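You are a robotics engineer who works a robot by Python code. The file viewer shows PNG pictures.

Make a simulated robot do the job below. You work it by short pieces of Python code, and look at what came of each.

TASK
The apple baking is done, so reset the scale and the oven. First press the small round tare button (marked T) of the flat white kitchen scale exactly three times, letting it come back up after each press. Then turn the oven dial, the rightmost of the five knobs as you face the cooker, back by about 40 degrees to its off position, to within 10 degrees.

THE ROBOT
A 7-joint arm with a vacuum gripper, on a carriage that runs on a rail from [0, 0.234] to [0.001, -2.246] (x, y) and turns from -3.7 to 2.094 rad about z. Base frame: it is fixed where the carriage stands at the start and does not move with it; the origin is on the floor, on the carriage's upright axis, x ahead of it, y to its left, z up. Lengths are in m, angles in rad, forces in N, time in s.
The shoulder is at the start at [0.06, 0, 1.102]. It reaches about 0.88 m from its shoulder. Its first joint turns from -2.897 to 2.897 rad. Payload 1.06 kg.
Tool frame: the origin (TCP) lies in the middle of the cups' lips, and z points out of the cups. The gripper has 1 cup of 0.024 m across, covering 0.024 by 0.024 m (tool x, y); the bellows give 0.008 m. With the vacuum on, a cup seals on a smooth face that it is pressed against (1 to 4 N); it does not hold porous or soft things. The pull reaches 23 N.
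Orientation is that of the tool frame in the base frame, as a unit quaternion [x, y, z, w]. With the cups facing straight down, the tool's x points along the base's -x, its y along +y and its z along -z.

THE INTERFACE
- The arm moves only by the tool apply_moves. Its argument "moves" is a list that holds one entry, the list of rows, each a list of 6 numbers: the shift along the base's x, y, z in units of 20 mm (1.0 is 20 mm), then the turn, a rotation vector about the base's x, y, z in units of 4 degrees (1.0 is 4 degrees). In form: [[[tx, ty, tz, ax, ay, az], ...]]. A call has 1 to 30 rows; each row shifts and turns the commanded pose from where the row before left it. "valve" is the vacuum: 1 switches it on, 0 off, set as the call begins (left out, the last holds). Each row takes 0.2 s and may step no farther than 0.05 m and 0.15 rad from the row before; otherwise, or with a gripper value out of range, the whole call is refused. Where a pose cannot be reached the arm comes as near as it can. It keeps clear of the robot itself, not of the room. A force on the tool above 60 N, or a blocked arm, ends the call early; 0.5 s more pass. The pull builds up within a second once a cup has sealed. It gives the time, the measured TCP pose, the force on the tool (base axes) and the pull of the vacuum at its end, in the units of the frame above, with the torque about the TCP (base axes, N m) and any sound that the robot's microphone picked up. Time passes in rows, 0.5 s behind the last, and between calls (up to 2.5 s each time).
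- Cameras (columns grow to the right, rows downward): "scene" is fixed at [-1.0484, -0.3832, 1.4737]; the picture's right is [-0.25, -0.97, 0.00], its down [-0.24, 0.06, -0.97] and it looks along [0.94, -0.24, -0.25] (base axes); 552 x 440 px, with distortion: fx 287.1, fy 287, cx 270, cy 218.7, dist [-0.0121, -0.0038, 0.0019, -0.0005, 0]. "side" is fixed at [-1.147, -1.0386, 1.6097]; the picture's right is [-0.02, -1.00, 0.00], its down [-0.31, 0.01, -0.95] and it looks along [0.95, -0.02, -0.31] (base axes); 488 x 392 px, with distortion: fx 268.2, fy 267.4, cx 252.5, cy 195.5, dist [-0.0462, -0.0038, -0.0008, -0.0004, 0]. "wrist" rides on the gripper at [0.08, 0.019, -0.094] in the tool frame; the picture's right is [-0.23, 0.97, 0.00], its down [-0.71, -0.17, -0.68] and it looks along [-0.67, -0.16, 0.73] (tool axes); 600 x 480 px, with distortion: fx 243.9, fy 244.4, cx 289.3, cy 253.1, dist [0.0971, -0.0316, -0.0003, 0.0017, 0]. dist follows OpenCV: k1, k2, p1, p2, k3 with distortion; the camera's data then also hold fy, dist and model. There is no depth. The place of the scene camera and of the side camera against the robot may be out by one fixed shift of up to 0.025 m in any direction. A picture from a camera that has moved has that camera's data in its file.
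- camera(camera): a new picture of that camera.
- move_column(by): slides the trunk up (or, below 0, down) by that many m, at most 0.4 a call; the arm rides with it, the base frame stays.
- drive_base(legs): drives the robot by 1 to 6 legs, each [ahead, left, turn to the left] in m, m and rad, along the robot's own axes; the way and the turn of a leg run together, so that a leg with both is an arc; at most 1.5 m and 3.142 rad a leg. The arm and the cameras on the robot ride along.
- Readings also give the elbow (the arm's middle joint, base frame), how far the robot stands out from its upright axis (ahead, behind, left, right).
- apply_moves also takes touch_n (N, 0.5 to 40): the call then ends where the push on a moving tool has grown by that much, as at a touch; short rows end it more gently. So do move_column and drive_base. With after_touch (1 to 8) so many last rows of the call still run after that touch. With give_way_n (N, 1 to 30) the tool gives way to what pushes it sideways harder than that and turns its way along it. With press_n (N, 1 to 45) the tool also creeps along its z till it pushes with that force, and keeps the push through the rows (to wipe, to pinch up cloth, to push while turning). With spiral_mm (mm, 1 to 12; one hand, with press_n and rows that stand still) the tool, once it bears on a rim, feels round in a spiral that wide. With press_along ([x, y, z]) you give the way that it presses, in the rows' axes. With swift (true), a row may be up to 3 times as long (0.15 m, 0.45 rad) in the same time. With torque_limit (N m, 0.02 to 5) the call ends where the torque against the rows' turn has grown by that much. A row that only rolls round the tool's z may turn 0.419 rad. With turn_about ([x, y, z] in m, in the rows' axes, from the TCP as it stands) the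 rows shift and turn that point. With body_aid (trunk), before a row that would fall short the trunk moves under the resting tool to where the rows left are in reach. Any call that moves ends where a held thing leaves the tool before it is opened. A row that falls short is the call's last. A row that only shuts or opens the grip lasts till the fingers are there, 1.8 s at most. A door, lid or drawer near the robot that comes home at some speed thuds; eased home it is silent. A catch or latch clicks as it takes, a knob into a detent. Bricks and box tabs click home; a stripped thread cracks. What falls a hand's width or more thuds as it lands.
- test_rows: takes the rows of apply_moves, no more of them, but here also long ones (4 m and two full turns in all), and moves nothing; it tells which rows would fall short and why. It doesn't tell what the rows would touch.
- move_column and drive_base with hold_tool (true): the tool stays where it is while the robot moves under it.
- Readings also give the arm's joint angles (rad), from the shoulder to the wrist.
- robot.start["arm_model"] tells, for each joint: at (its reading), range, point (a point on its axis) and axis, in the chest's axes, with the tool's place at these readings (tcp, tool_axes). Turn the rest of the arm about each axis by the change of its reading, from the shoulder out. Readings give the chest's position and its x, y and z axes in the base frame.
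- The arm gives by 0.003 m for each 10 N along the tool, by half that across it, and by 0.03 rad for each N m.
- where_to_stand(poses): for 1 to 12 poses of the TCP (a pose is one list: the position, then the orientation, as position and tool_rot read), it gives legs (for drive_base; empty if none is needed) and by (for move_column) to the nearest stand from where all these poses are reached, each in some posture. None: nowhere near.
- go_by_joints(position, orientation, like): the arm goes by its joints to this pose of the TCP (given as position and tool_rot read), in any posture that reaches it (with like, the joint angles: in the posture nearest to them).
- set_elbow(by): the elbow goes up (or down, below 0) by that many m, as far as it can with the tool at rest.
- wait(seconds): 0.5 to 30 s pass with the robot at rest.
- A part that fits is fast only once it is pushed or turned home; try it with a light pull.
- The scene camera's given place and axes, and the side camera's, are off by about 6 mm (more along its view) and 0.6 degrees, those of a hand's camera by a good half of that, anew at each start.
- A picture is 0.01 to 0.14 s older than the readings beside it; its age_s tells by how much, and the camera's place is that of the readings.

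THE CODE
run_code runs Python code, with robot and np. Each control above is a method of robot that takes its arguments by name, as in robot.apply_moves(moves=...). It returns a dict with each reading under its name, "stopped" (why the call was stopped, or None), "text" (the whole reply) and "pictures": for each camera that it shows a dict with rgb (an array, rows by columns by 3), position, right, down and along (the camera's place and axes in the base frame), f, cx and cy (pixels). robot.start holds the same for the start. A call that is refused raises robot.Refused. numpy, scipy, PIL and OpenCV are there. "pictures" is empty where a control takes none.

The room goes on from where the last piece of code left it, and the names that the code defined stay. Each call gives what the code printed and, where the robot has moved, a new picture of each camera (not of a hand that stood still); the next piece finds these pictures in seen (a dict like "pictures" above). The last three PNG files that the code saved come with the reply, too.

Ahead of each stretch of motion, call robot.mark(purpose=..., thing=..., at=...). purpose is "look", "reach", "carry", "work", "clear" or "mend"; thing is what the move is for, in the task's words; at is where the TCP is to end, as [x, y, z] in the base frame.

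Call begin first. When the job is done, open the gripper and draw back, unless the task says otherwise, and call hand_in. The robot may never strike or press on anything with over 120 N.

Request:
begin()

```text
The code runs in /workdir/runs/start0.
clock: 0.0
position: [0.4169, -0.2077, 1.2143]
tool_rot: [0.0, 1.0, -0.001, -0.001]
wrist_force: [0.0, -0.1, -0.4]
ft_torque: [0.02, 0.02, -0.02]
pull: 0.1
joint angles: [0.464, 0.084, -0.068, 1.642, 0.003, 1.417, -0.534]
elbow: [0.1163, -0.0302, 1.4306]
trunk travel left (down, up): [-0.509, 0.081]
robot x, y, heading: [-0.0006, -0.0002, -0.002]
stands out: [0.469, 0.223, 0.444, 2.456]
chest position: [-0.0008, 0.0003, 1.1031]
chest axes: [[1.0, 0.0, 0.0], [0.0, 1.0, 0.0], [0.0, 0.0, 1.0]]
at 0 s; pictures: scene, wrist, side
```

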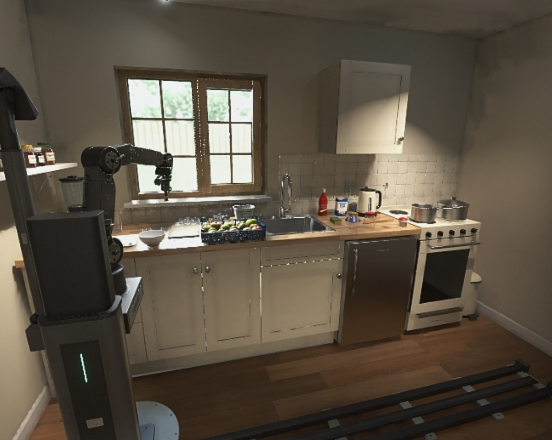

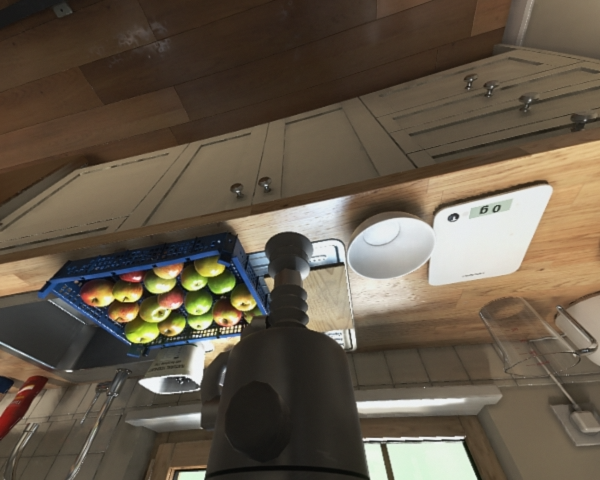

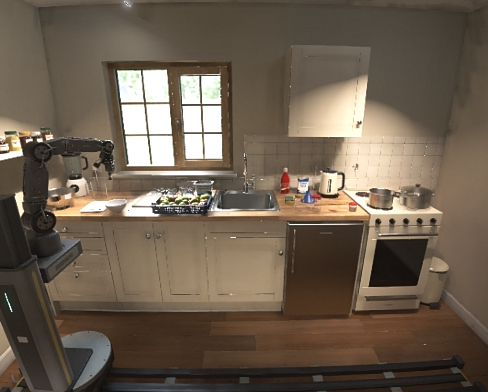

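```python
import cv2, json
from PIL import Image
s=robot.start
for k,v in s.items():
    if k!='pictures': print(k, v)
for c,p in s['pictures'].items():
    print(c,{k:v for k,v in p.items() if k!='rgb'})
def crop(p,box,sc,name):
    im=Image.fromarray(np.asarray(p['rgb']).astype(np.uint8)).crop(box)
    im=im.resize((int(im.width*sc),int(im.height*sc)),Image.BICUBIC); im.save(name)
crop(s['pictures']['wrist'],(400,160,580,300),6,'a.png')
crop(s['pictures']['scene'],(390,180,500,300),8,'b.png')
crop(s['pictures']['side'],(345,170,455,280),8,'c.png')
```

```text
stopped None
text clock: 0.0
position: [0.4169, -0.2077, 1.2143]
tool_rot: [0.0, 1.0, -0.001, -0.001]
wrist_force: [0.0, -0.1, -0.4]
ft_torque: [0.02, 0.02, -0.02]
pull: 0.1
joint angles: [0.464, 0.084, -0.068, 1.642, 0.003, 1.417, -0.534]
elbow: [0.1163, -0.0302, 1.4306]
trunk travel left (down, up): [-0.509, 0.081]
robot x, y, heading: [-0.0006, -0.0002, -0.002]
stands out: [0.469, 0.223, 0.444, 2.456]
chest position: [-0.0008, 0.0003, 1.1031]
chest axes: [[1.0, 0.0, 0.0], [0.0, 1.0, 0.0], [0.0, 0.0, 1.0]]
clock 0.0
position [0.4169, -0.2077, 1.2143]
tool_rot [0.0, 1.0, -0.001, -0.001]
wrist_force [0.0, -0.1, -0.4]
ft_torque [0.02, 0.02, -0.02]
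pull 0.1
joint angles [0.464, 0.084, -0.068, 1.642, 0.003, 1.417, -0.534]
elbow [0.1163, -0.0302, 1.4306]
trunk travel left (down, up) [-0.509, 0.081]
robot x, y, heading [-0.0006, -0.0002, -0.002]
stands out [0.469, 0.223, 0.444, 2.456]
chest position [-0.0008, 0.0003, 1.1031]
chest axes [[1.0, 0.0, 0.0], [0.0, 1.0, 0.0], [0.0, 0.0, 1.0]]
arm_model {'at': [0.46408, 0.08325, -0.06807, 1.64253, 0.00367, 1.41703, -0.53337], 'range': [[-2.86234, 2.86234], [-1.46608, 2.05949], [-2.56563, 2.56563], [0.03491, 2.56563], [-2.86234, 2.86234], [-2.00713, 2.00713], [-3.00197, 3.00197]], 'point': [[0.06, 0.0, -0.1637], [0.06, 0.0, 0.0], [0.0674, -0.0037, 0.0991], [0.1164, -0.031, 0.3271], [0.2161, -0.0896, 0.3465], [0.4173, -0.2082, 0.3101], [0.4171, -0.2083, 0.2401]], 'axis': [[0.0, 0.0, -1.0], [0.4477, 0.8942, 0.0], [0.0743, -0.0372, 0.9965], [0.5072, 0.8618, -0.0057], [0.8511, -0.5019, -0.1542], [0.5077, 0.8615, -0.002], [-0.002, -0.0011, -1.0]], 'slides': [False, False, False, False, False, False, False], 'tcp': [0.4169, -0.2085, 0.1121], 'tool_axes': [[-1.0, -0.0009, 0.002], [-0.0009, 1.0, -0.0011], [-0.002, -0.0011, -1.0]]}
scene {'position': array([-1.0484, -0.3832,  1.4737]), 'right': array([-0.2468, -0.9691,  0.    ]), 'down': array([-0.2448,  0.0624, -0.9676]), 'along': array([ 0.9376, -0.2388, -0.2526]), 'f': 287.1, 'cx': 270.0, 'cy': 218.7, 'fy': 287.0, 'dist': array([-0.0121, -0.0038,  0.0019, -0.0005,  0.    ]), 'model': 'radial', 'age_s': 0.025}
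wrist {'position': array([ 0.3372, -0.1891,  1.3084]), 'right': array([ 0.2335,  0.9724, -0.0022]), 'down': array([ 0.7098, -0.1689,  0.6838]), 'along': array([ 0.6646, -0.1613, -0.7297]), 'f': 243.9, 'cx': 289.3, 'cy': 253.1, 'fy': 244.4, 'dist': array([ 0.0971, -0.0316, -0.0003,  0.0017,  0.    ]), 'model': 'radial', 'age_s': 0.025}
side {'position': array([-1.147 , -1.0386,  1.6097]), 'right': array([-0.0179, -0.9998,  0.    ]), 'down': array([-0.3121,  0.0056, -0.95  ]), 'along': array([ 0.9499, -0.017 , -0.3122]), 'f': 268.2, 'cx': 252.5, 'cy': 195.5, 'fy': 267.4, 'dist': array([-0.0462, -0.0038, -0.0008, -0.0004,  0.    ]), 'model': 'radial', 'age_s': 0.037}
at 0 s; pictures: a.png, b.png, c.png
```

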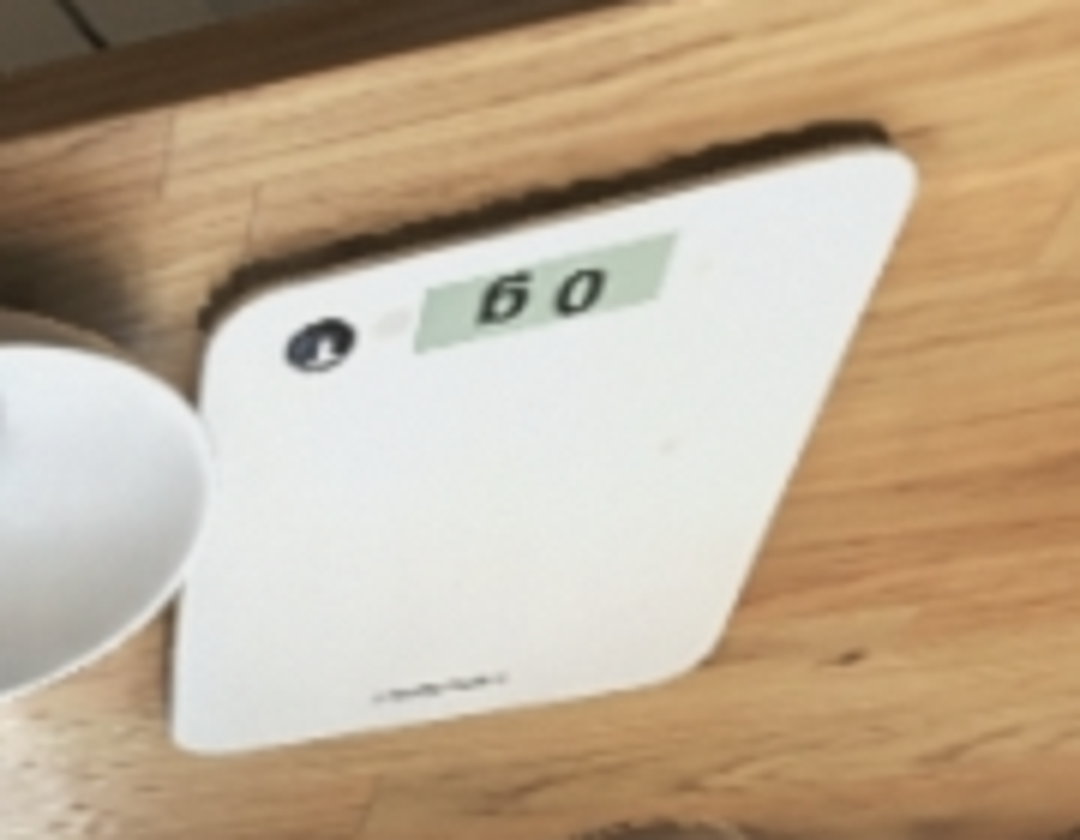

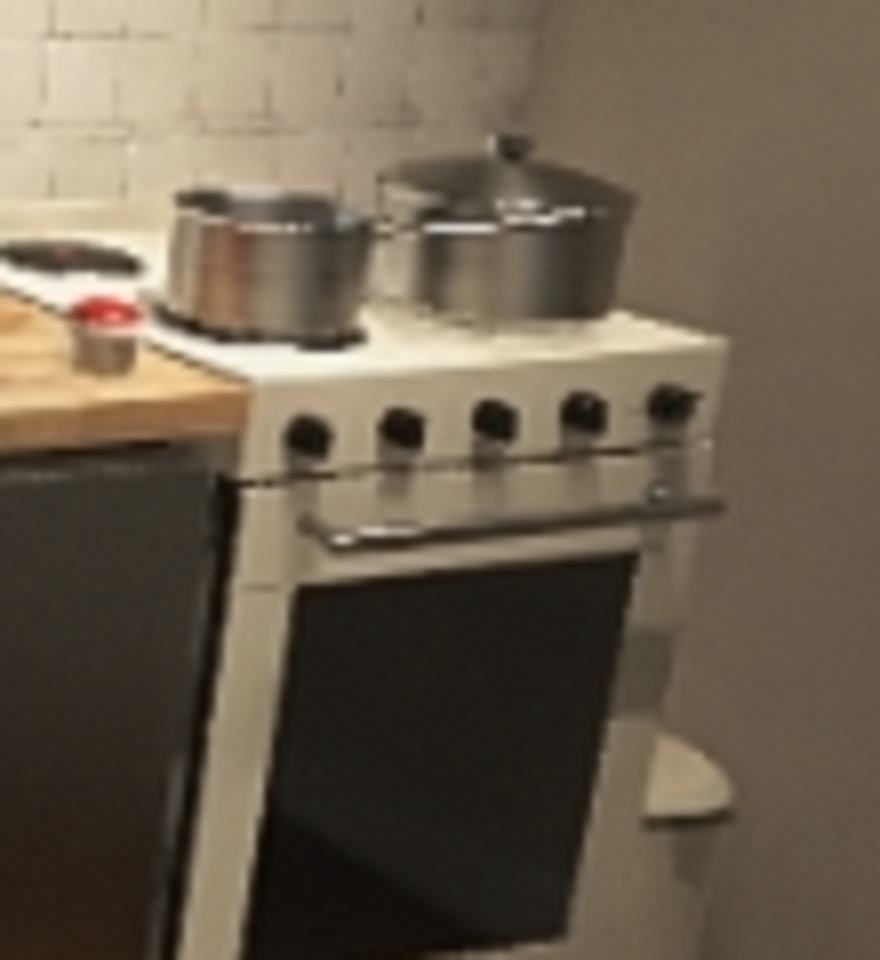

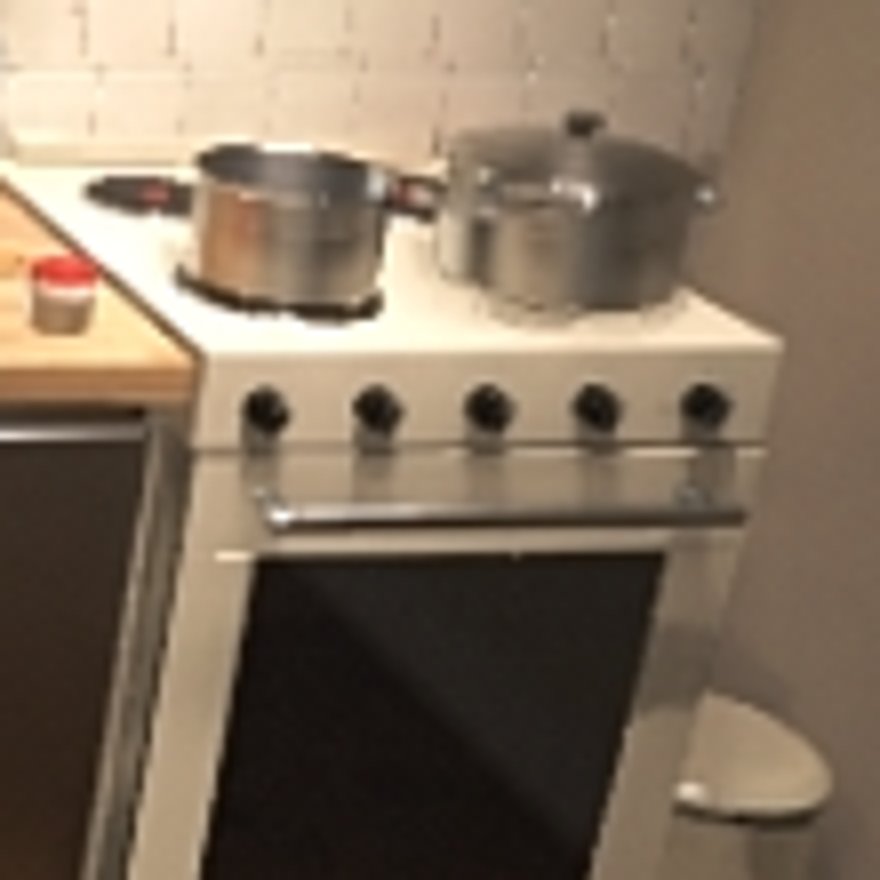

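```python
from scipy.spatial.transform import Rotation as Rot
def KD(p): return np.array([[p['f'],0,p['cx']],[0,p.get('fy',p['f']),p['cy']],[0,0,1.]]), np.array(p['dist'],float)
def Rc(p): return np.array([p['right'],p['down'],p['along']]).T
def ray(p,uv):
    K,D=KD(p)
    n=cv2.undistortPointsIter(np.array([[uv]],float),K,D,None,None,(cv2.TERM_CRITERIA_COUNT|cv2.TERM_CRITERIA_EPS,100,1e-10))[0,0]
    d=Rc(p)@np.array([n[0],n[1],1]); return np.array(p['position'],float), d/np.linalg.norm(d)
def proj(p,X):
    K,D=KD(p); X=np.atleast_2d(X).astype(float)
    Xc=(X-np.array(p['position']))@Rc(p)
    return cv2.projectPoints(Xc,np.zeros(3),np.zeros(3),K,D)[0][:,0]
def tri(*obs):
    A=np.zeros((3,3));b=np.zeros(3)
    for p,uv in obs:
        o,d=ray(p,uv);M=np.eye(3)-np.outer(d,d);A+=M;b+=M@o
    X=np.linalg.solve(A,b)
    return X,[np.round(proj(p,X)[0]-uv,1) for p,uv in obs]
def onplane(p,uv,ax,val):
    o,d=ray(p,uv); return o+d*(val-o[ax])/d[ax]
np.set_printoptions(precision=4,suppress=True)
P0=s['pictures']
btn=(400+321/6-.5,160+345/6-.5)
for z in (.88,.9,.92,.94): print(z,onplane(P0['wrist'],btn,2,z))
for a,b in [((310,437),(265,410)),((402,430),(377,409)),((494,421),(487,409)),((584,413),(596,408)),((671,404),(704,406))]:
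    print(tri((P0['scene'],(390+a[0]/8-.5,180+a[1]/8-.5)),(P0['side'],(345+b[0]/8-.5,170+b[1]/8-.5))))
crop(P0['scene'],(90,170,210,270),8,'b.png')
crop(P0['side'],(45,140,165,240),8,'c.png')
crop(P0['wrist'],(0,0,600,480),2,'a.png')
```

```text
0.88 [0.7067 0.0645 0.88  ]
0.9 [0.6895 0.0527 0.9   ]
0.92 [0.6722 0.0408 0.92  ]
0.94 [0.655 0.029 0.94 ]
(array([ 0.5483, -1.9474,  0.8585]), [array([-0. , -0.2]), array([0. , 0.2])])
(array([ 0.5532, -2.0523,  0.8556]), [array([-0. , -0.2]), array([0. , 0.2])])
(array([ 0.5493, -2.1511,  0.8569]), [array([-0. , -0.1]), array([-0. ,  0.1])])
(array([ 0.5461, -2.2502,  0.8579]), [array([ 0. , -0.1]), array([-0. ,  0.1])])
(array([ 0.545 , -2.3509,  0.8591]), [array([ 0., -0.]), array([-0.,  0.])])
at 0 s; pictures: b.png, c.png, a.png
```

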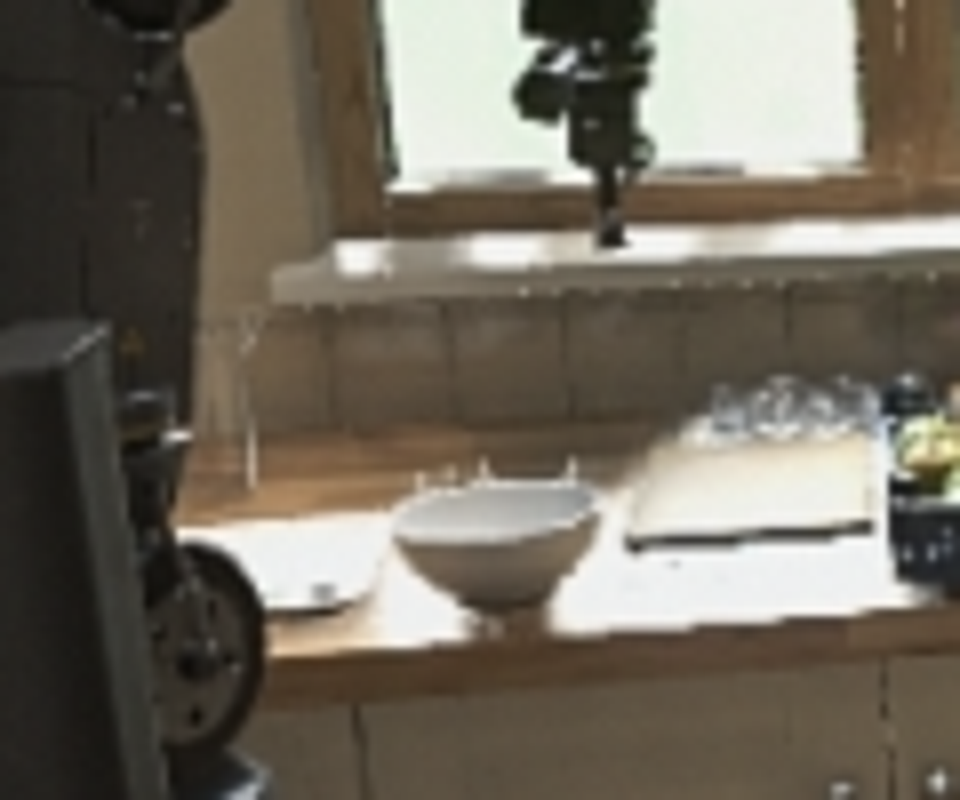

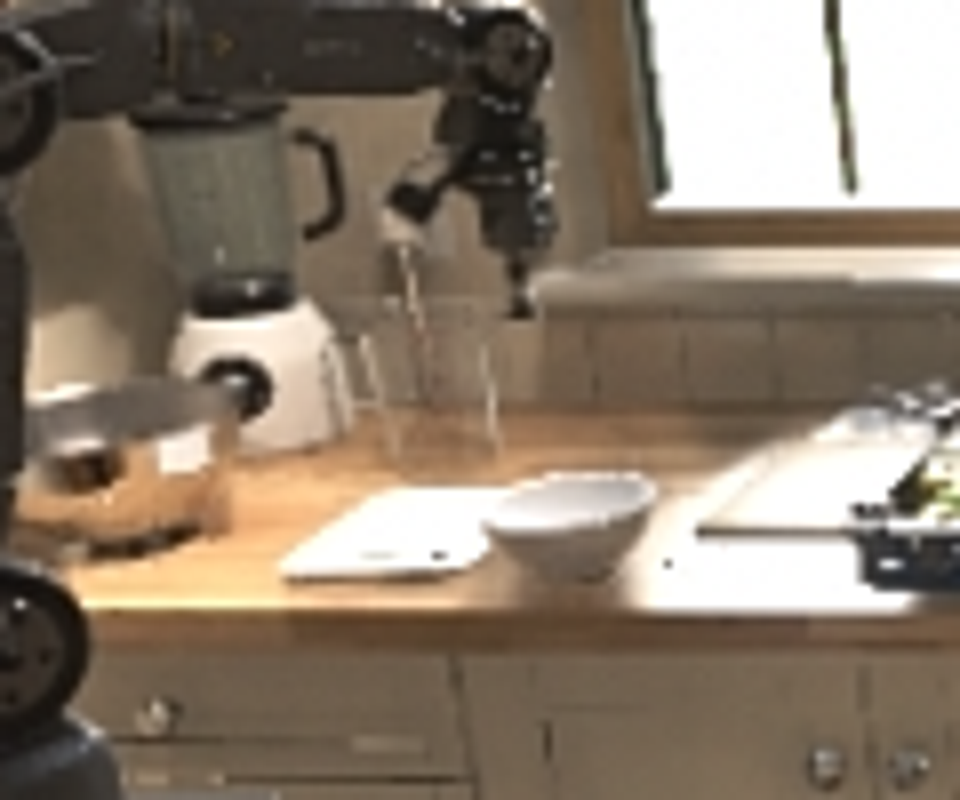

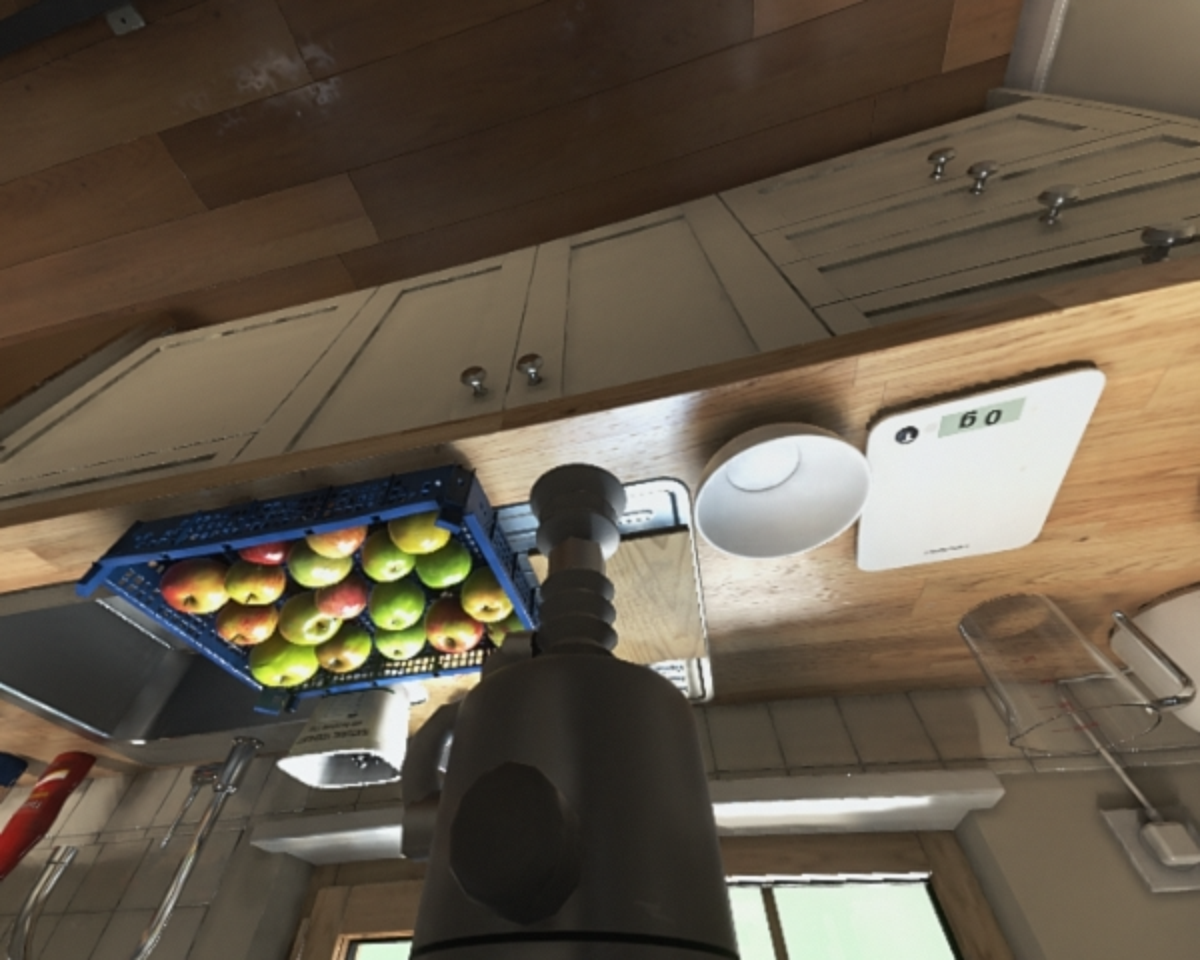

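```python
sc=lambda x,y:(P0['scene'],np.array((90+x/8-.5,170+y/8-.5)))
sd=lambda x,y:(P0['side'],np.array((45+x/8-.5,140+y/8-.5)))
wr=lambda x,y:(P0['wrist'],np.array((x/2-.5,y/2-.5)))
print('btn',tri(sc(322,592),sd(438,555),(P0['wrist'],np.array(btn))))
print('btn',tri(sc(322,592),sd(438,555)))
print('tcp',tri(sc(611,246),sd(520,317)), proj(P0['scene'],s['position']),sc(611,246)[1],proj(P0['side'],s['position']),sd(520,317)[1])
print('bowl centre',tri(sc(496,513),sd(568,503),wr(783,495)))
print('knob',tri(sc(845,795),sd(826,765),wr(529,364)))
for z in (.97,.98,.99):
  print([onplane(*wr(*q),2,z) for q in [(869,480),(696,510),(785,434),(770,558)]])
for q in [(875,420),(1100,368),(1035,540),(858,570)]: print(onplane(*wr(*q),2,.925))
```

```text
btn (array([0.6584, 0.0277, 0.9247]), [array([-2.8, -0.4]), array([ 1.4, -0.6]), array([-5.4, -3.2])])
btn (array([ 0.5888, -0.0027,  0.945 ]), [array([-0.1, -0.3]), array([0.1, 0.2])])
tcp (array([ 0.3556, -0.2361,  1.2193]), [array([-0.1, -0.3]), array([0.1, 0.2])]) [[160.9369 198.9456]] [165.875 200.25 ] [[109.9953 177.6034]] [109.5   179.125]
bowl centre (array([ 0.6659, -0.0921,  0.9707]), [array([-2.9, -0.2]), array([ 0.9, -0.5]), array([-7. , -1.6])])
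knob (array([ 0.5978, -0.3252,  0.7452]), [array([-2.6,  1. ]), array([ 1.3, -0.8]), array([-3.2, -0.5])])
[array([ 0.6724, -0.0098,  0.97  ]), array([ 0.6745, -0.1573,  0.97  ]), array([ 0.6046, -0.0812,  0.97  ]), array([ 0.7608, -0.0893,  0.97  ])]
[array([ 0.6625, -0.0151,  0.98  ]), array([ 0.6646, -0.1582,  0.98  ]), array([ 0.5967, -0.0844,  0.98  ]), array([ 0.7483, -0.0923,  0.98  ])]
[array([ 0.6526, -0.0204,  0.99  ]), array([ 0.6546, -0.1592,  0.99  ]), array([ 0.5888, -0.0876,  0.99  ]), array([ 0.7358, -0.0952,  0.99  ])]
[0.6438 0.0082 0.925 ]
[0.6345 0.1679 0.925 ]
[0.8471 0.1918 0.925 ]
[0.8613 0.0223 0.925 ]
at 0 s; pictures: none, as the robot has not moved
```

```python
last=dict(s)
def plan(p0,q0,p1,q1=None,n=None,vmax=0.04,wmax=0.12):
    p0=np.array(p0,float);p1=np.array(p1,float)
    d=p1-p0
    rv=np.zeros(3) if q1 is None else (Rot.from_quat(q1)*Rot.from_quat(q0).inv()).as_rotvec()
    if n is None: n=int(max(2,np.ceil(1.5*max(np.linalg.norm(d)/vmax,np.linalg.norm(rv)/wmax))))
    t=np.linspace(0,1,n+1); w=np.diff(3*t**2-2*t**3)
    return [list(map(float,np.r_[d*k/0.02,np.degrees(rv*k)/4])) for k in w]
def do(rows,**kw):
    global last
    last=robot.apply_moves(moves=[rows],**kw); print(last['text']); return last
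qd=[0,1,0,0]
tgt=[0.66,0.04,1.02]
rows=plan(s['position'],s['tool_rot'],tgt,qd,vmax=0.045)
print(len(rows),robot.test_rows(moves=[rows+[[0,0,-5,0,0,0]]])['text'])
```

```text
14 every row is in reach
at 0 s; pictures: scene, wrist, side
```

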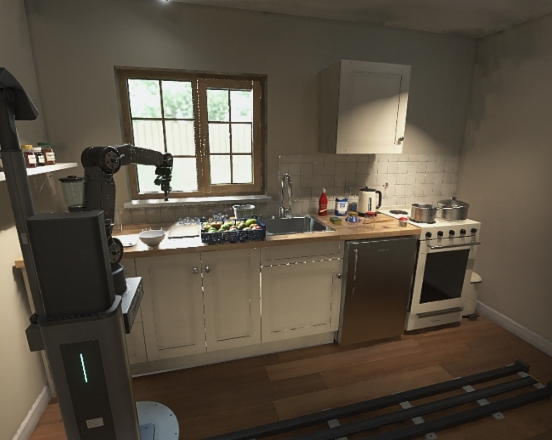

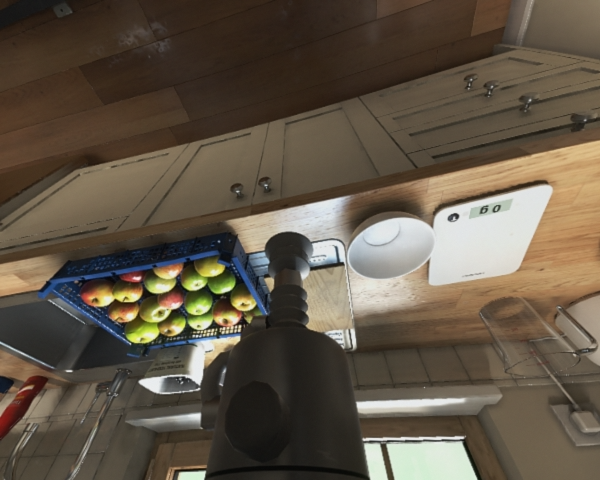

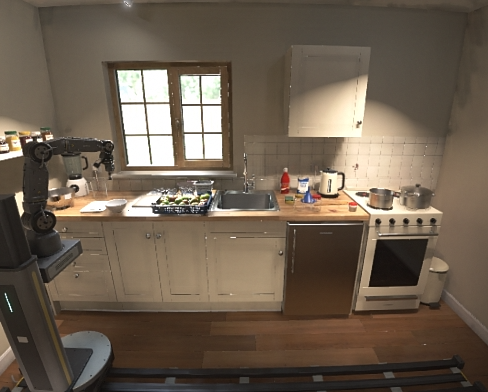

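```python
robot.mark(purpose="reach",thing="tare button of the kitchen scale",at=tgt)
r=do(rows)
P1=r['pictures']; print(P1.keys())
```

```text
clock: 3.1
position: [0.6588, 0.0411, 1.0211]
tool_rot: [0.0, 1.0, -0.001, -0.001]
wrist_force: [0.8, 0.3, 0.0]
ft_torque: [-0.03, -0.01, -0.03]
pull: 0.0
joint angles: [-0.014, 0.799, 0.094, 1.134, -0.073, 1.213, 0.106]
elbow: [0.3231, 0.0074, 1.306]
joints allow a turn about the tool's z of: [3.142, -3.491]
trunk travel left (down, up): [-0.509, 0.081]
robot x, y, heading: [-0.0006, -0.0002, -0.002]
stands out: [0.702, 0.223, 0.444, 2.456]
chest position: [-0.0009, 0.0004, 1.1031]
chest axes: [[1.0, 0.0, 0.0001], [0.0, 1.0, -0.0001], [-0.0001, 0.0001, 1.0]]
dict_keys([])
at 3 s; pictures: scene, wrist, side
```

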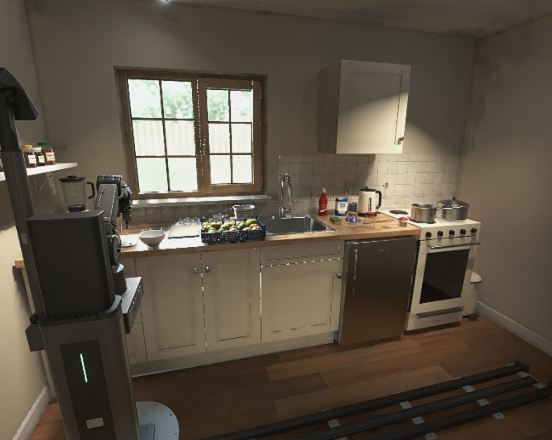

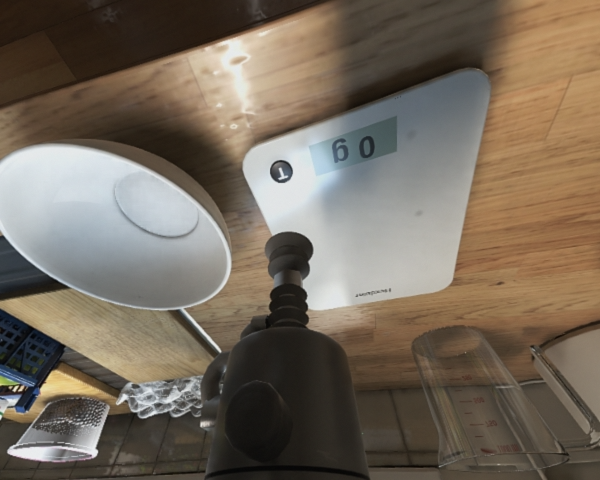

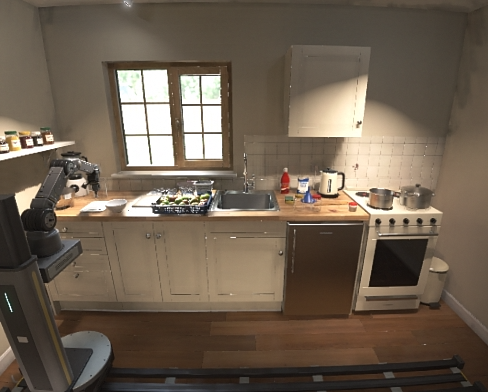

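```python
P1=dict(seen)
crop(P1['wrist'],(250,145,330,305),7,'a.png')
def blob(p,c,rad,thr):
    g=np.asarray(p['rgb']).astype(float).mean(2)
    x0,y0=int(c[0]-rad),int(c[1]-rad)
    sub=cv2.resize(g[y0:y0+2*rad,x0:x0+2*rad],None,fx=8,fy=8,interpolation=cv2.INTER_CUBIC)
    cs,_=cv2.findContours((sub<thr).astype(np.uint8),cv2.RETR_EXTERNAL,cv2.CHAIN_APPROX_NONE)
    cn=max(cs,key=cv2.contourArea); (x,y),(a,b),an=cv2.fitEllipse(cv2.convexHull(cn))
    return np.array([x0+(x+.5)/8-.5,y0+(y+.5)/8-.5]),a/8,b/8,an
b0=blob(P0['wrist'],btn,9,150); b1=blob(P1['wrist'],(281,171),16,115); print(b0,b1)
print(tri((P0['wrist'],b0[0]),(P1['wrist'],b1[0])))
print(proj(P1['wrist'],last['position']))
from scipy.optimize import least_squares
pts=[wr(*q) for q in [(869,480),(696,510),(785,434),(770,558)]]+[(P1['wrist'],np.array(q,float)) for q in [(231,262),(160,309),(50,144),(150,169),(60,283),(205,213)]]
def f(x): return [np.linalg.norm(onplane(p,uv,2,x[2])[:2]-x[:2])-x[3] for p,uv in pts]
o=least_squares(f,[.67,-.085,.97,.075]);print(o.x,o.fun)
```

```text
(array([452.9945, 217.025 ]), 7.898934364318848, 12.023225784301758, 65.37572479248047) (array([280.8137, 170.9778]), 22.19777488708496, 22.815561294555664, 148.04437255859375)
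(array([0.6583, 0.0316, 0.9358]), [array([ 0.1, -0.2]), array([-0.1,  0.4])])
[[294.5012 243.8835]]
[ 0.6716 -0.0868  0.9809  0.0737] [-0.0017 -0.0017  0.0019  0.0022  0.0007 -0.0009 -0.      0.0007  0.0002
 -0.0012]
at 3 s; pictures: a.png
```

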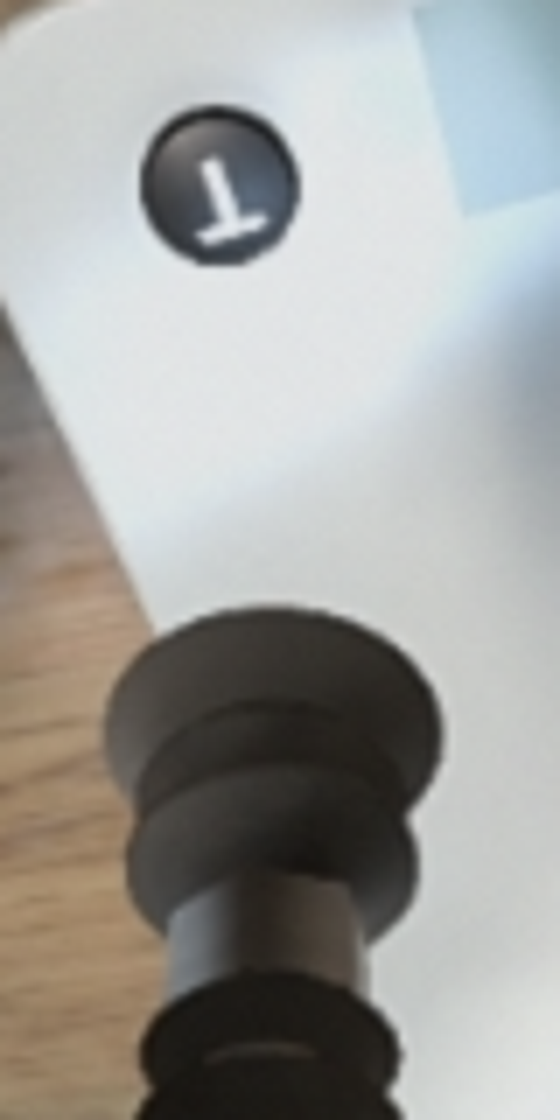

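```python
from scipy.ndimage import map_coordinates
p=P1['wrist']; g=np.asarray(p['rgb']).astype(float).mean(2)
def edge_along(g,c,ang,r0,r1,sign=1):
    rr=np.arange(r0,r1,0.1); xs=c[0]+rr*np.cos(ang); ys=c[1]+rr*np.sin(ang)
    v=map_coordinates(g,[ys,xs],order=3); dv=np.convolve(np.gradient(v)*sign,np.ones(5)/5,'same'); i=np.argmax(dv); return np.array([xs[i],ys[i]])
E=[edge_along(g,(288.5,250),np.radians(a),15,28) for a in range(-195,21,8)]
tcp=np.array(last['position'])
def f(x): return [np.linalg.norm(onplane(p,e,2,x[2])[:2]-x[:2])-0.012 for e in E]
o=least_squares(f,tcp);print('cup seen at',o.x,o.x-tcp,np.std(o.fun))
def f(x): return [np.linalg.norm(onplane(p,e,2,tcp[2])[:2]-x[:2])-x[2] for e in E]
o=least_squares(f,[tcp[0],tcp[1],.012]);print('cup seen at',o.x,o.x[:2]-tcp[:2],np.std(o.fun))
print(p['position'],p['position']-tcp)
crop(p,(180,290,400,480),5,'a.png')
crop(p,(230,50,510,320),4,'b.png')
```

```text
cup seen at [0.6601 0.0378 1.0235] [ 0.0013 -0.0033  0.0024] 0.00032515739737749074
cup seen at [0.6621 0.0373 0.0123] [ 0.0033 -0.0038] 0.00033343361073240427
[0.5796 0.0577 1.1142] [-0.0792  0.0166  0.0931]
at 3 s; pictures: a.png, b.png
```

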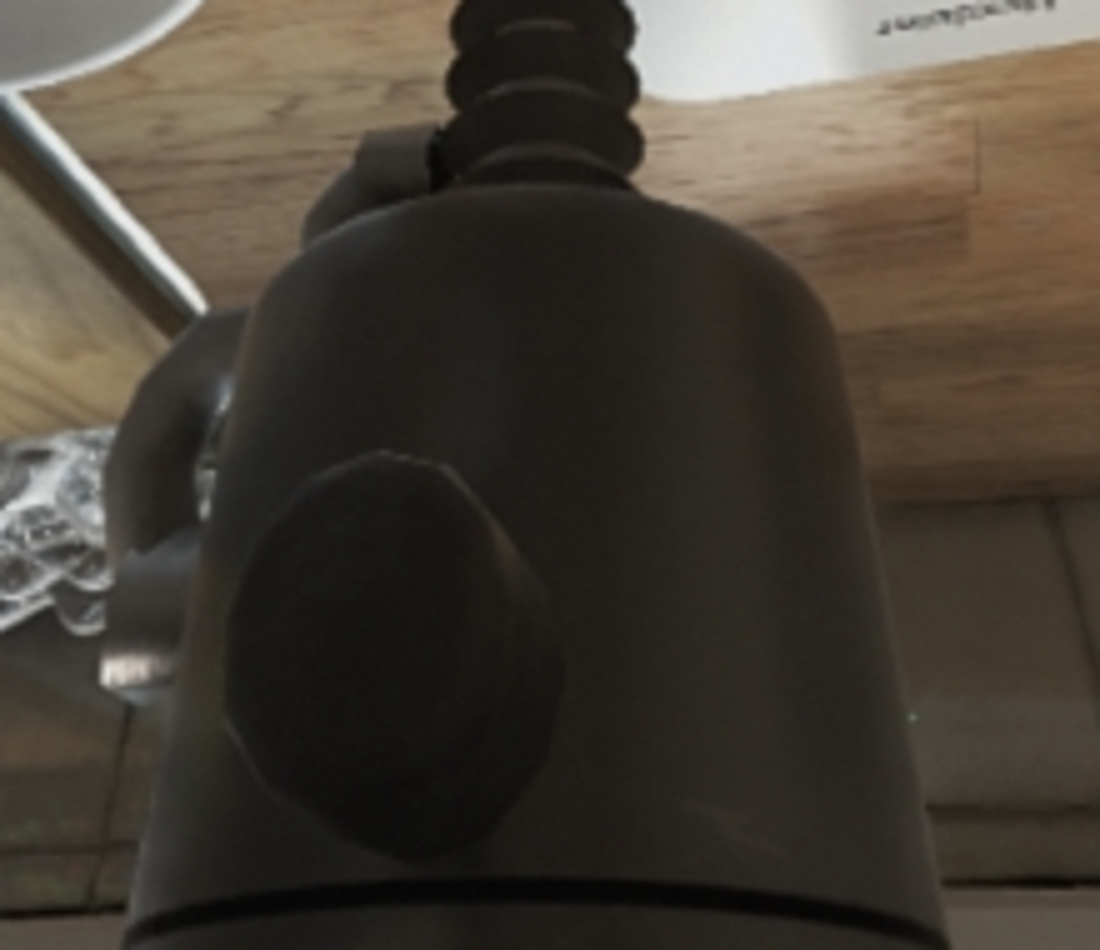

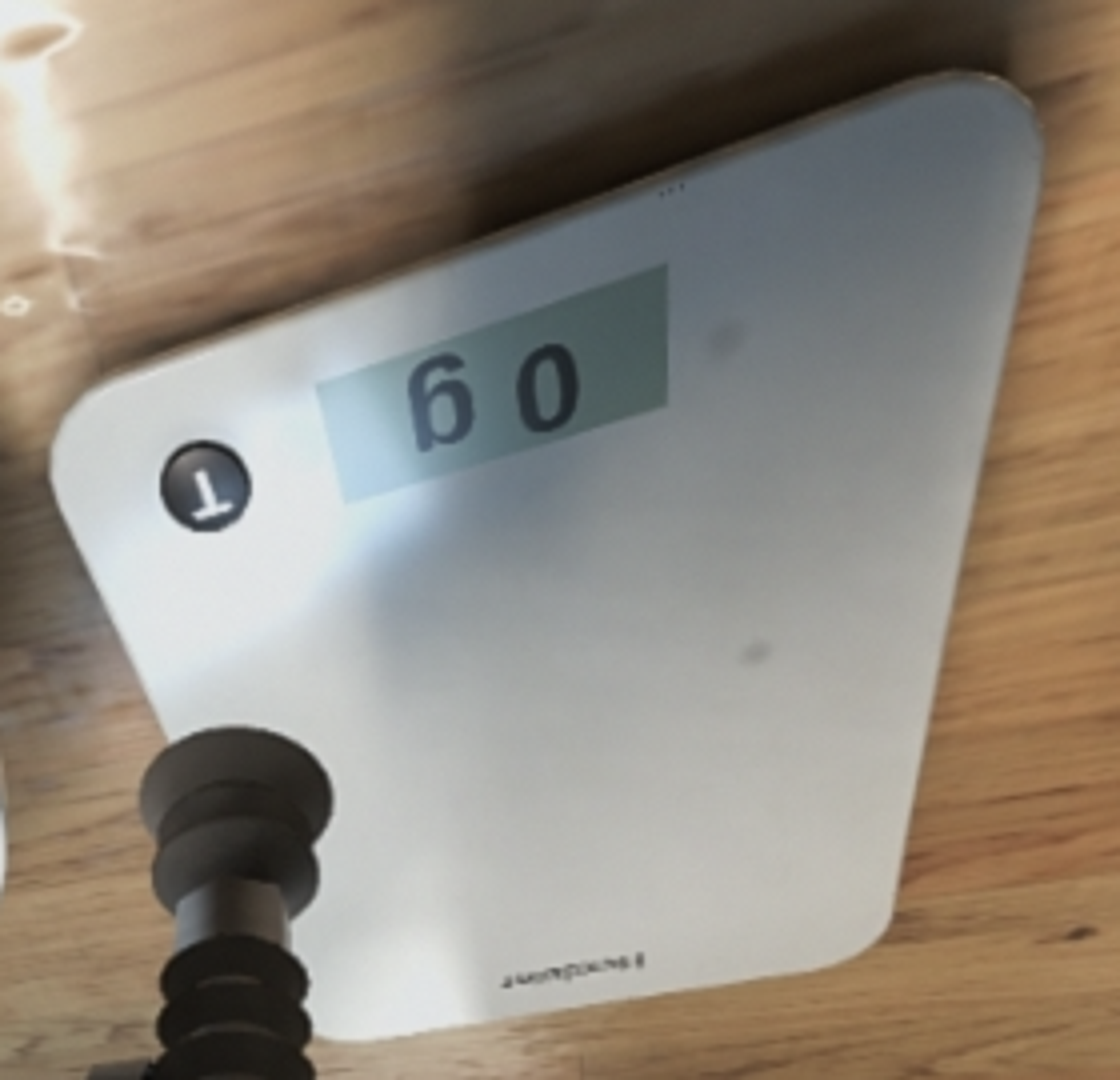

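```python
cmd=np.array([0.66,0.04,1.02])
tgt=np.array([0.658,0.0335,0.947])
robot.mark(purpose="reach",thing="tare button of the kitchen scale",at=list(tgt))
r=do(plan(cmd,qd,tgt,n=5)); cmd=tgt.copy()
```

```text
clock: 4.5
position: [0.6578, 0.0327, 0.9466]
tool_rot: [0.0, 1.0, -0.001, -0.001]
wrist_force: [0.0, -0.4, 1.0]
ft_torque: [-0.01, 0.02, -0.02]
pull: 0.1
joint angles: [-0.005, 0.881, 0.086, 1.208, -0.079, 1.058, 0.098]
elbow: [0.3384, 0.0039, 1.2845]
joints allow a turn about the tool's z of: [3.316, -3.491]
trunk travel left (down, up): [-0.509, 0.081]
robot x, y, heading: [-0.0006, -0.0002, -0.002]
stands out: [0.704, 0.223, 0.444, 2.456]
chest position: [-0.0008, 0.0003, 1.1031]
chest axes: [[1.0, 0.0, 0.0], [0.0, 1.0, 0.0], [0.0, 0.0, 1.0]]
at 5 s; pictures: scene, wrist, side
```

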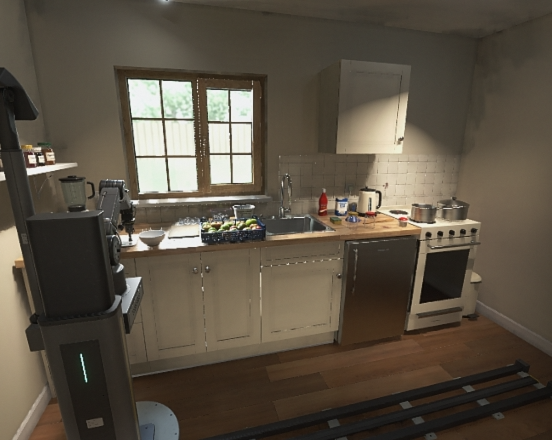

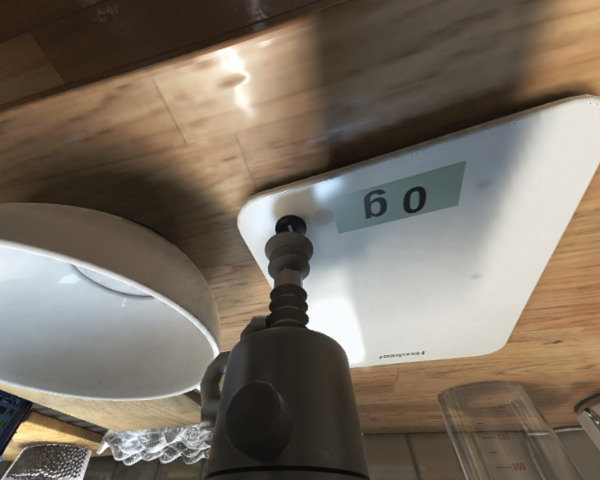

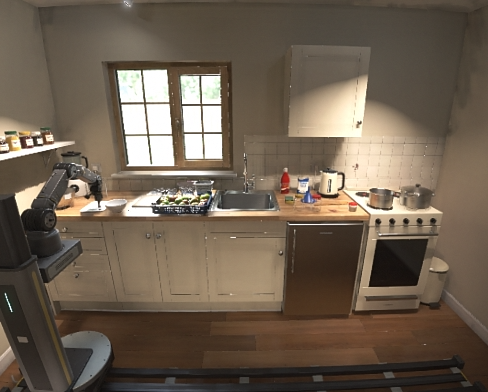

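```python
P2=dict(seen); p=P2['wrist']
def overlay(p,box,sc,name,curves):
    im=np.array(Image.fromarray(np.asarray(p['rgb']).astype(np.uint8)).crop(box).resize((int((box[2]-box[0])*sc),int((box[3]-box[1])*sc)),Image.BICUBIC))
    for X,col in curves:
        for u in proj(p,X): cv2.circle(im,(int((u[0]+.5-box[0])*sc),int((u[1]+.5-box[1])*sc)),2,col,-1)
    Image.fromarray(im).save(name)
a=np.linspace(0,2*np.pi,40); circ=np.c_[np.cos(a),np.sin(a),0*a]
overlay(p,(250,195,350,295),9,'a.png',[(np.array([0.6583,0.0316,0.9358])+circ*0.0085,(255,0,0))])
print(p['position']-np.array([-0.0797,0.0186,0.0941]))
for a1,a2 in [((668,262),(465.5,161)),((667,405),(458.5,205.5)),((346,505),(337,233.5))]:
    print(tri((P1['wrist'],np.array((230+a1[0]/4-.5,50+a1[1]/4-.5))),(p,np.array(a2))))
```

```text
[0.6588 0.0341 0.9452]
(array([0.6408, 0.1134, 0.9345]), [array([ 0.5, -0.8]), array([-1.1,  1. ])])
(array([0.6638, 0.1153, 0.9345]), [array([ 1. , -1.1]), array([-1.8,  1.3])])
(array([0.6709, 0.0577, 0.9294]), [array([ 0.9, -0.5]), array([-1.3,  0.5])])
at 5 s; pictures: a.png
```

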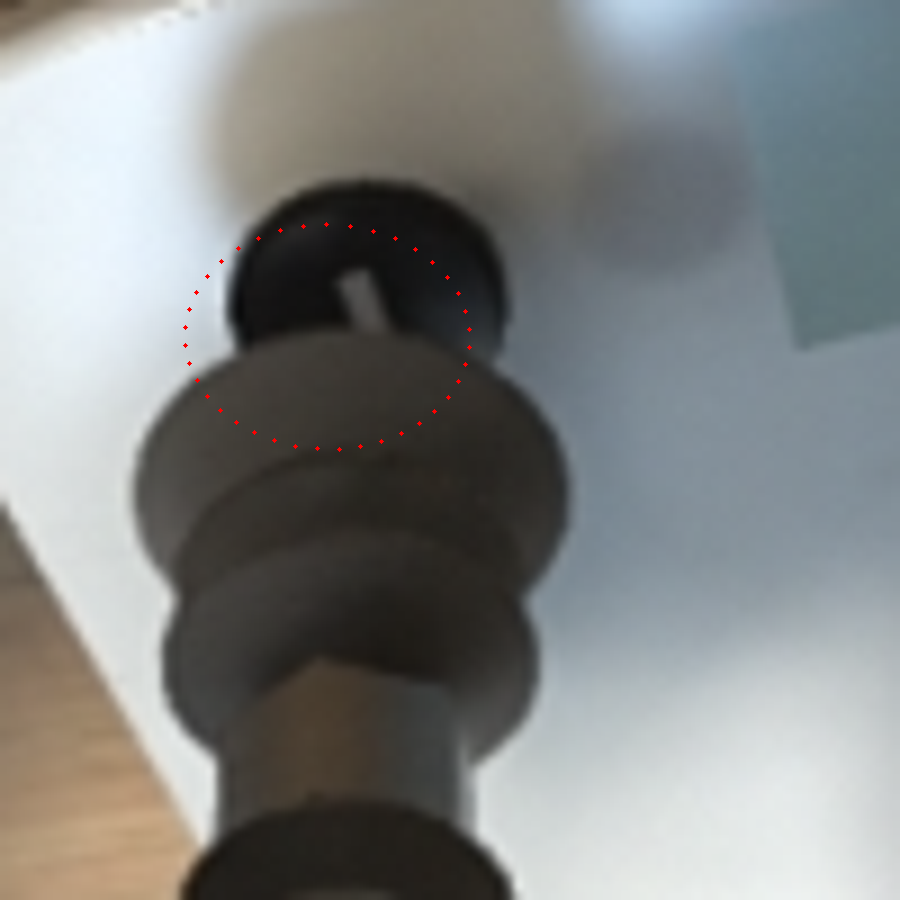

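```python
def withpos(p,t):
    q=dict(P0['wrist']); q['rgb']=p['rgb']; q['position']=np.array(t)+np.array([-0.0797,0.0186,0.0941]); return q
for k in (P0,P1,P2): print(Rc(k['wrist']).T.ravel())
A=withpos(P1['wrist'],[0.66,0.04,1.02]);B=withpos(P2['wrist'],cmd)
print(tri((A,b1[0]),(B,np.array((290.4,227.2)))))
print(tri((P0['wrist'],b0[0]),(A,b1[0]),(B,np.array((290.4,227.2)))))
def f(x): return [np.linalg.norm(onplane(B,e,2,x[2])[:2]-x[:2])-0.012 for e in E]
o=least_squares(f,cmd);print('cup seen at',o.x,o.x-cmd)
```

```text
[ 0.2335  0.9724 -0.0022  0.7098 -0.1689  0.6838  0.6646 -0.1613 -0.7297]
[ 0.234   0.9722 -0.0025  0.7098 -0.1692  0.6839  0.6644 -0.1619 -0.7297]
[ 0.234   0.9722 -0.0014  0.7092 -0.1697  0.6843  0.665  -0.161  -0.7293]
(array([0.6629, 0.0318, 0.9262]), [array([ 0.5, -0.1]), array([-0.7,  0.1])])
(array([0.6596, 0.0328, 0.933 ]), [array([-0.1, -0.6]), array([ 0.4, -0.5]), array([-0.4,  2.6])])
cup seen at [0.6588 0.0323 0.9504] [ 0.0008 -0.0012  0.0034]
at 5 s; pictures: none, as the robot has not moved
```

```python
robot.mark(purpose="work",thing="tare button of the kitchen scale",at=[0.66,0.0335,0.92])
rows=[[0.05,0,-0.25,0,0,0]]*2+[[0,0,-0.075,0,0,0]]*20
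r=do(rows,touch_n=6,valve=0)
pp=robot.camera(camera='wrist'); Pp=pp['pictures']['wrist']
zlow=r['position'][2]
robot.mark(purpose="work",thing="tare button of the kitchen scale",at=[0.66,0.0335,0.94])
r=do(plan([0,0,zlow],qd,[0,0,0.94],n=3))
crop(Pp,(230,190,370,330),6,'a.png')
```

```text
clock: 8.4
position: [0.6597, 0.0331, 0.922]
tool_rot: [0.0, 1.0, -0.001, -0.001]
wrist_force: [-0.1, -0.8, 3.8]
ft_torque: [-0.01, 0.01, 0.01]
pull: 0.0
joint angles: [-0.007, 0.923, 0.084, 1.208, -0.079, 1.014, 0.098]
elbow: [0.3445, 0.0046, 1.2722]
joints allow a turn about the tool's z of: [3.316, -3.491]
trunk travel left (down, up): [-0.509, 0.081]
robot x, y, heading: [-0.0006, -0.0002, -0.002]
stands out: [0.705, 0.223, 0.444, 2.456]
chest position: [-0.0011, 0.0003, 1.1031]
chest axes: [[1.0, 0.0, 0.0003], [0.0, 1.0, 0.0], [-0.0003, 0.0, 1.0]]
heard: click
stopped in row 17: the force on the tool changed by as much as was asked; the commanded pose now lies on the row's line, as far along as the tool got
clock: 9.4
position: [0.6605, 0.0332, 0.9386]
tool_rot: [0.0, 1.0, -0.001, -0.001]
wrist_force: [-0.1, -0.6, -0.1]
ft_torque: [-0.01, 0.04, 0.01]
pull: 0.2
joint angles: [-0.005, 0.901, 0.084, 1.201, -0.077, 1.045, 0.096]
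elbow: [0.3445, 0.0056, 1.2804]
joints allow a turn about the tool's z of: [3.316, -3.491]
trunk travel left (down, up): [-0.509, 0.081]
robot x, y, heading: [-0.0006, -0.0002, -0.002]
stands out: [0.706, 0.223, 0.444, 2.456]
chest position: [-0.0008, 0.0003, 1.1031]
chest axes: [[1.0, 0.0, 0.0], [0.0, 1.0, 0.0], [0.0, 0.0, 1.0]]
at 9 s; pictures: scene, wrist, side, a.png
```

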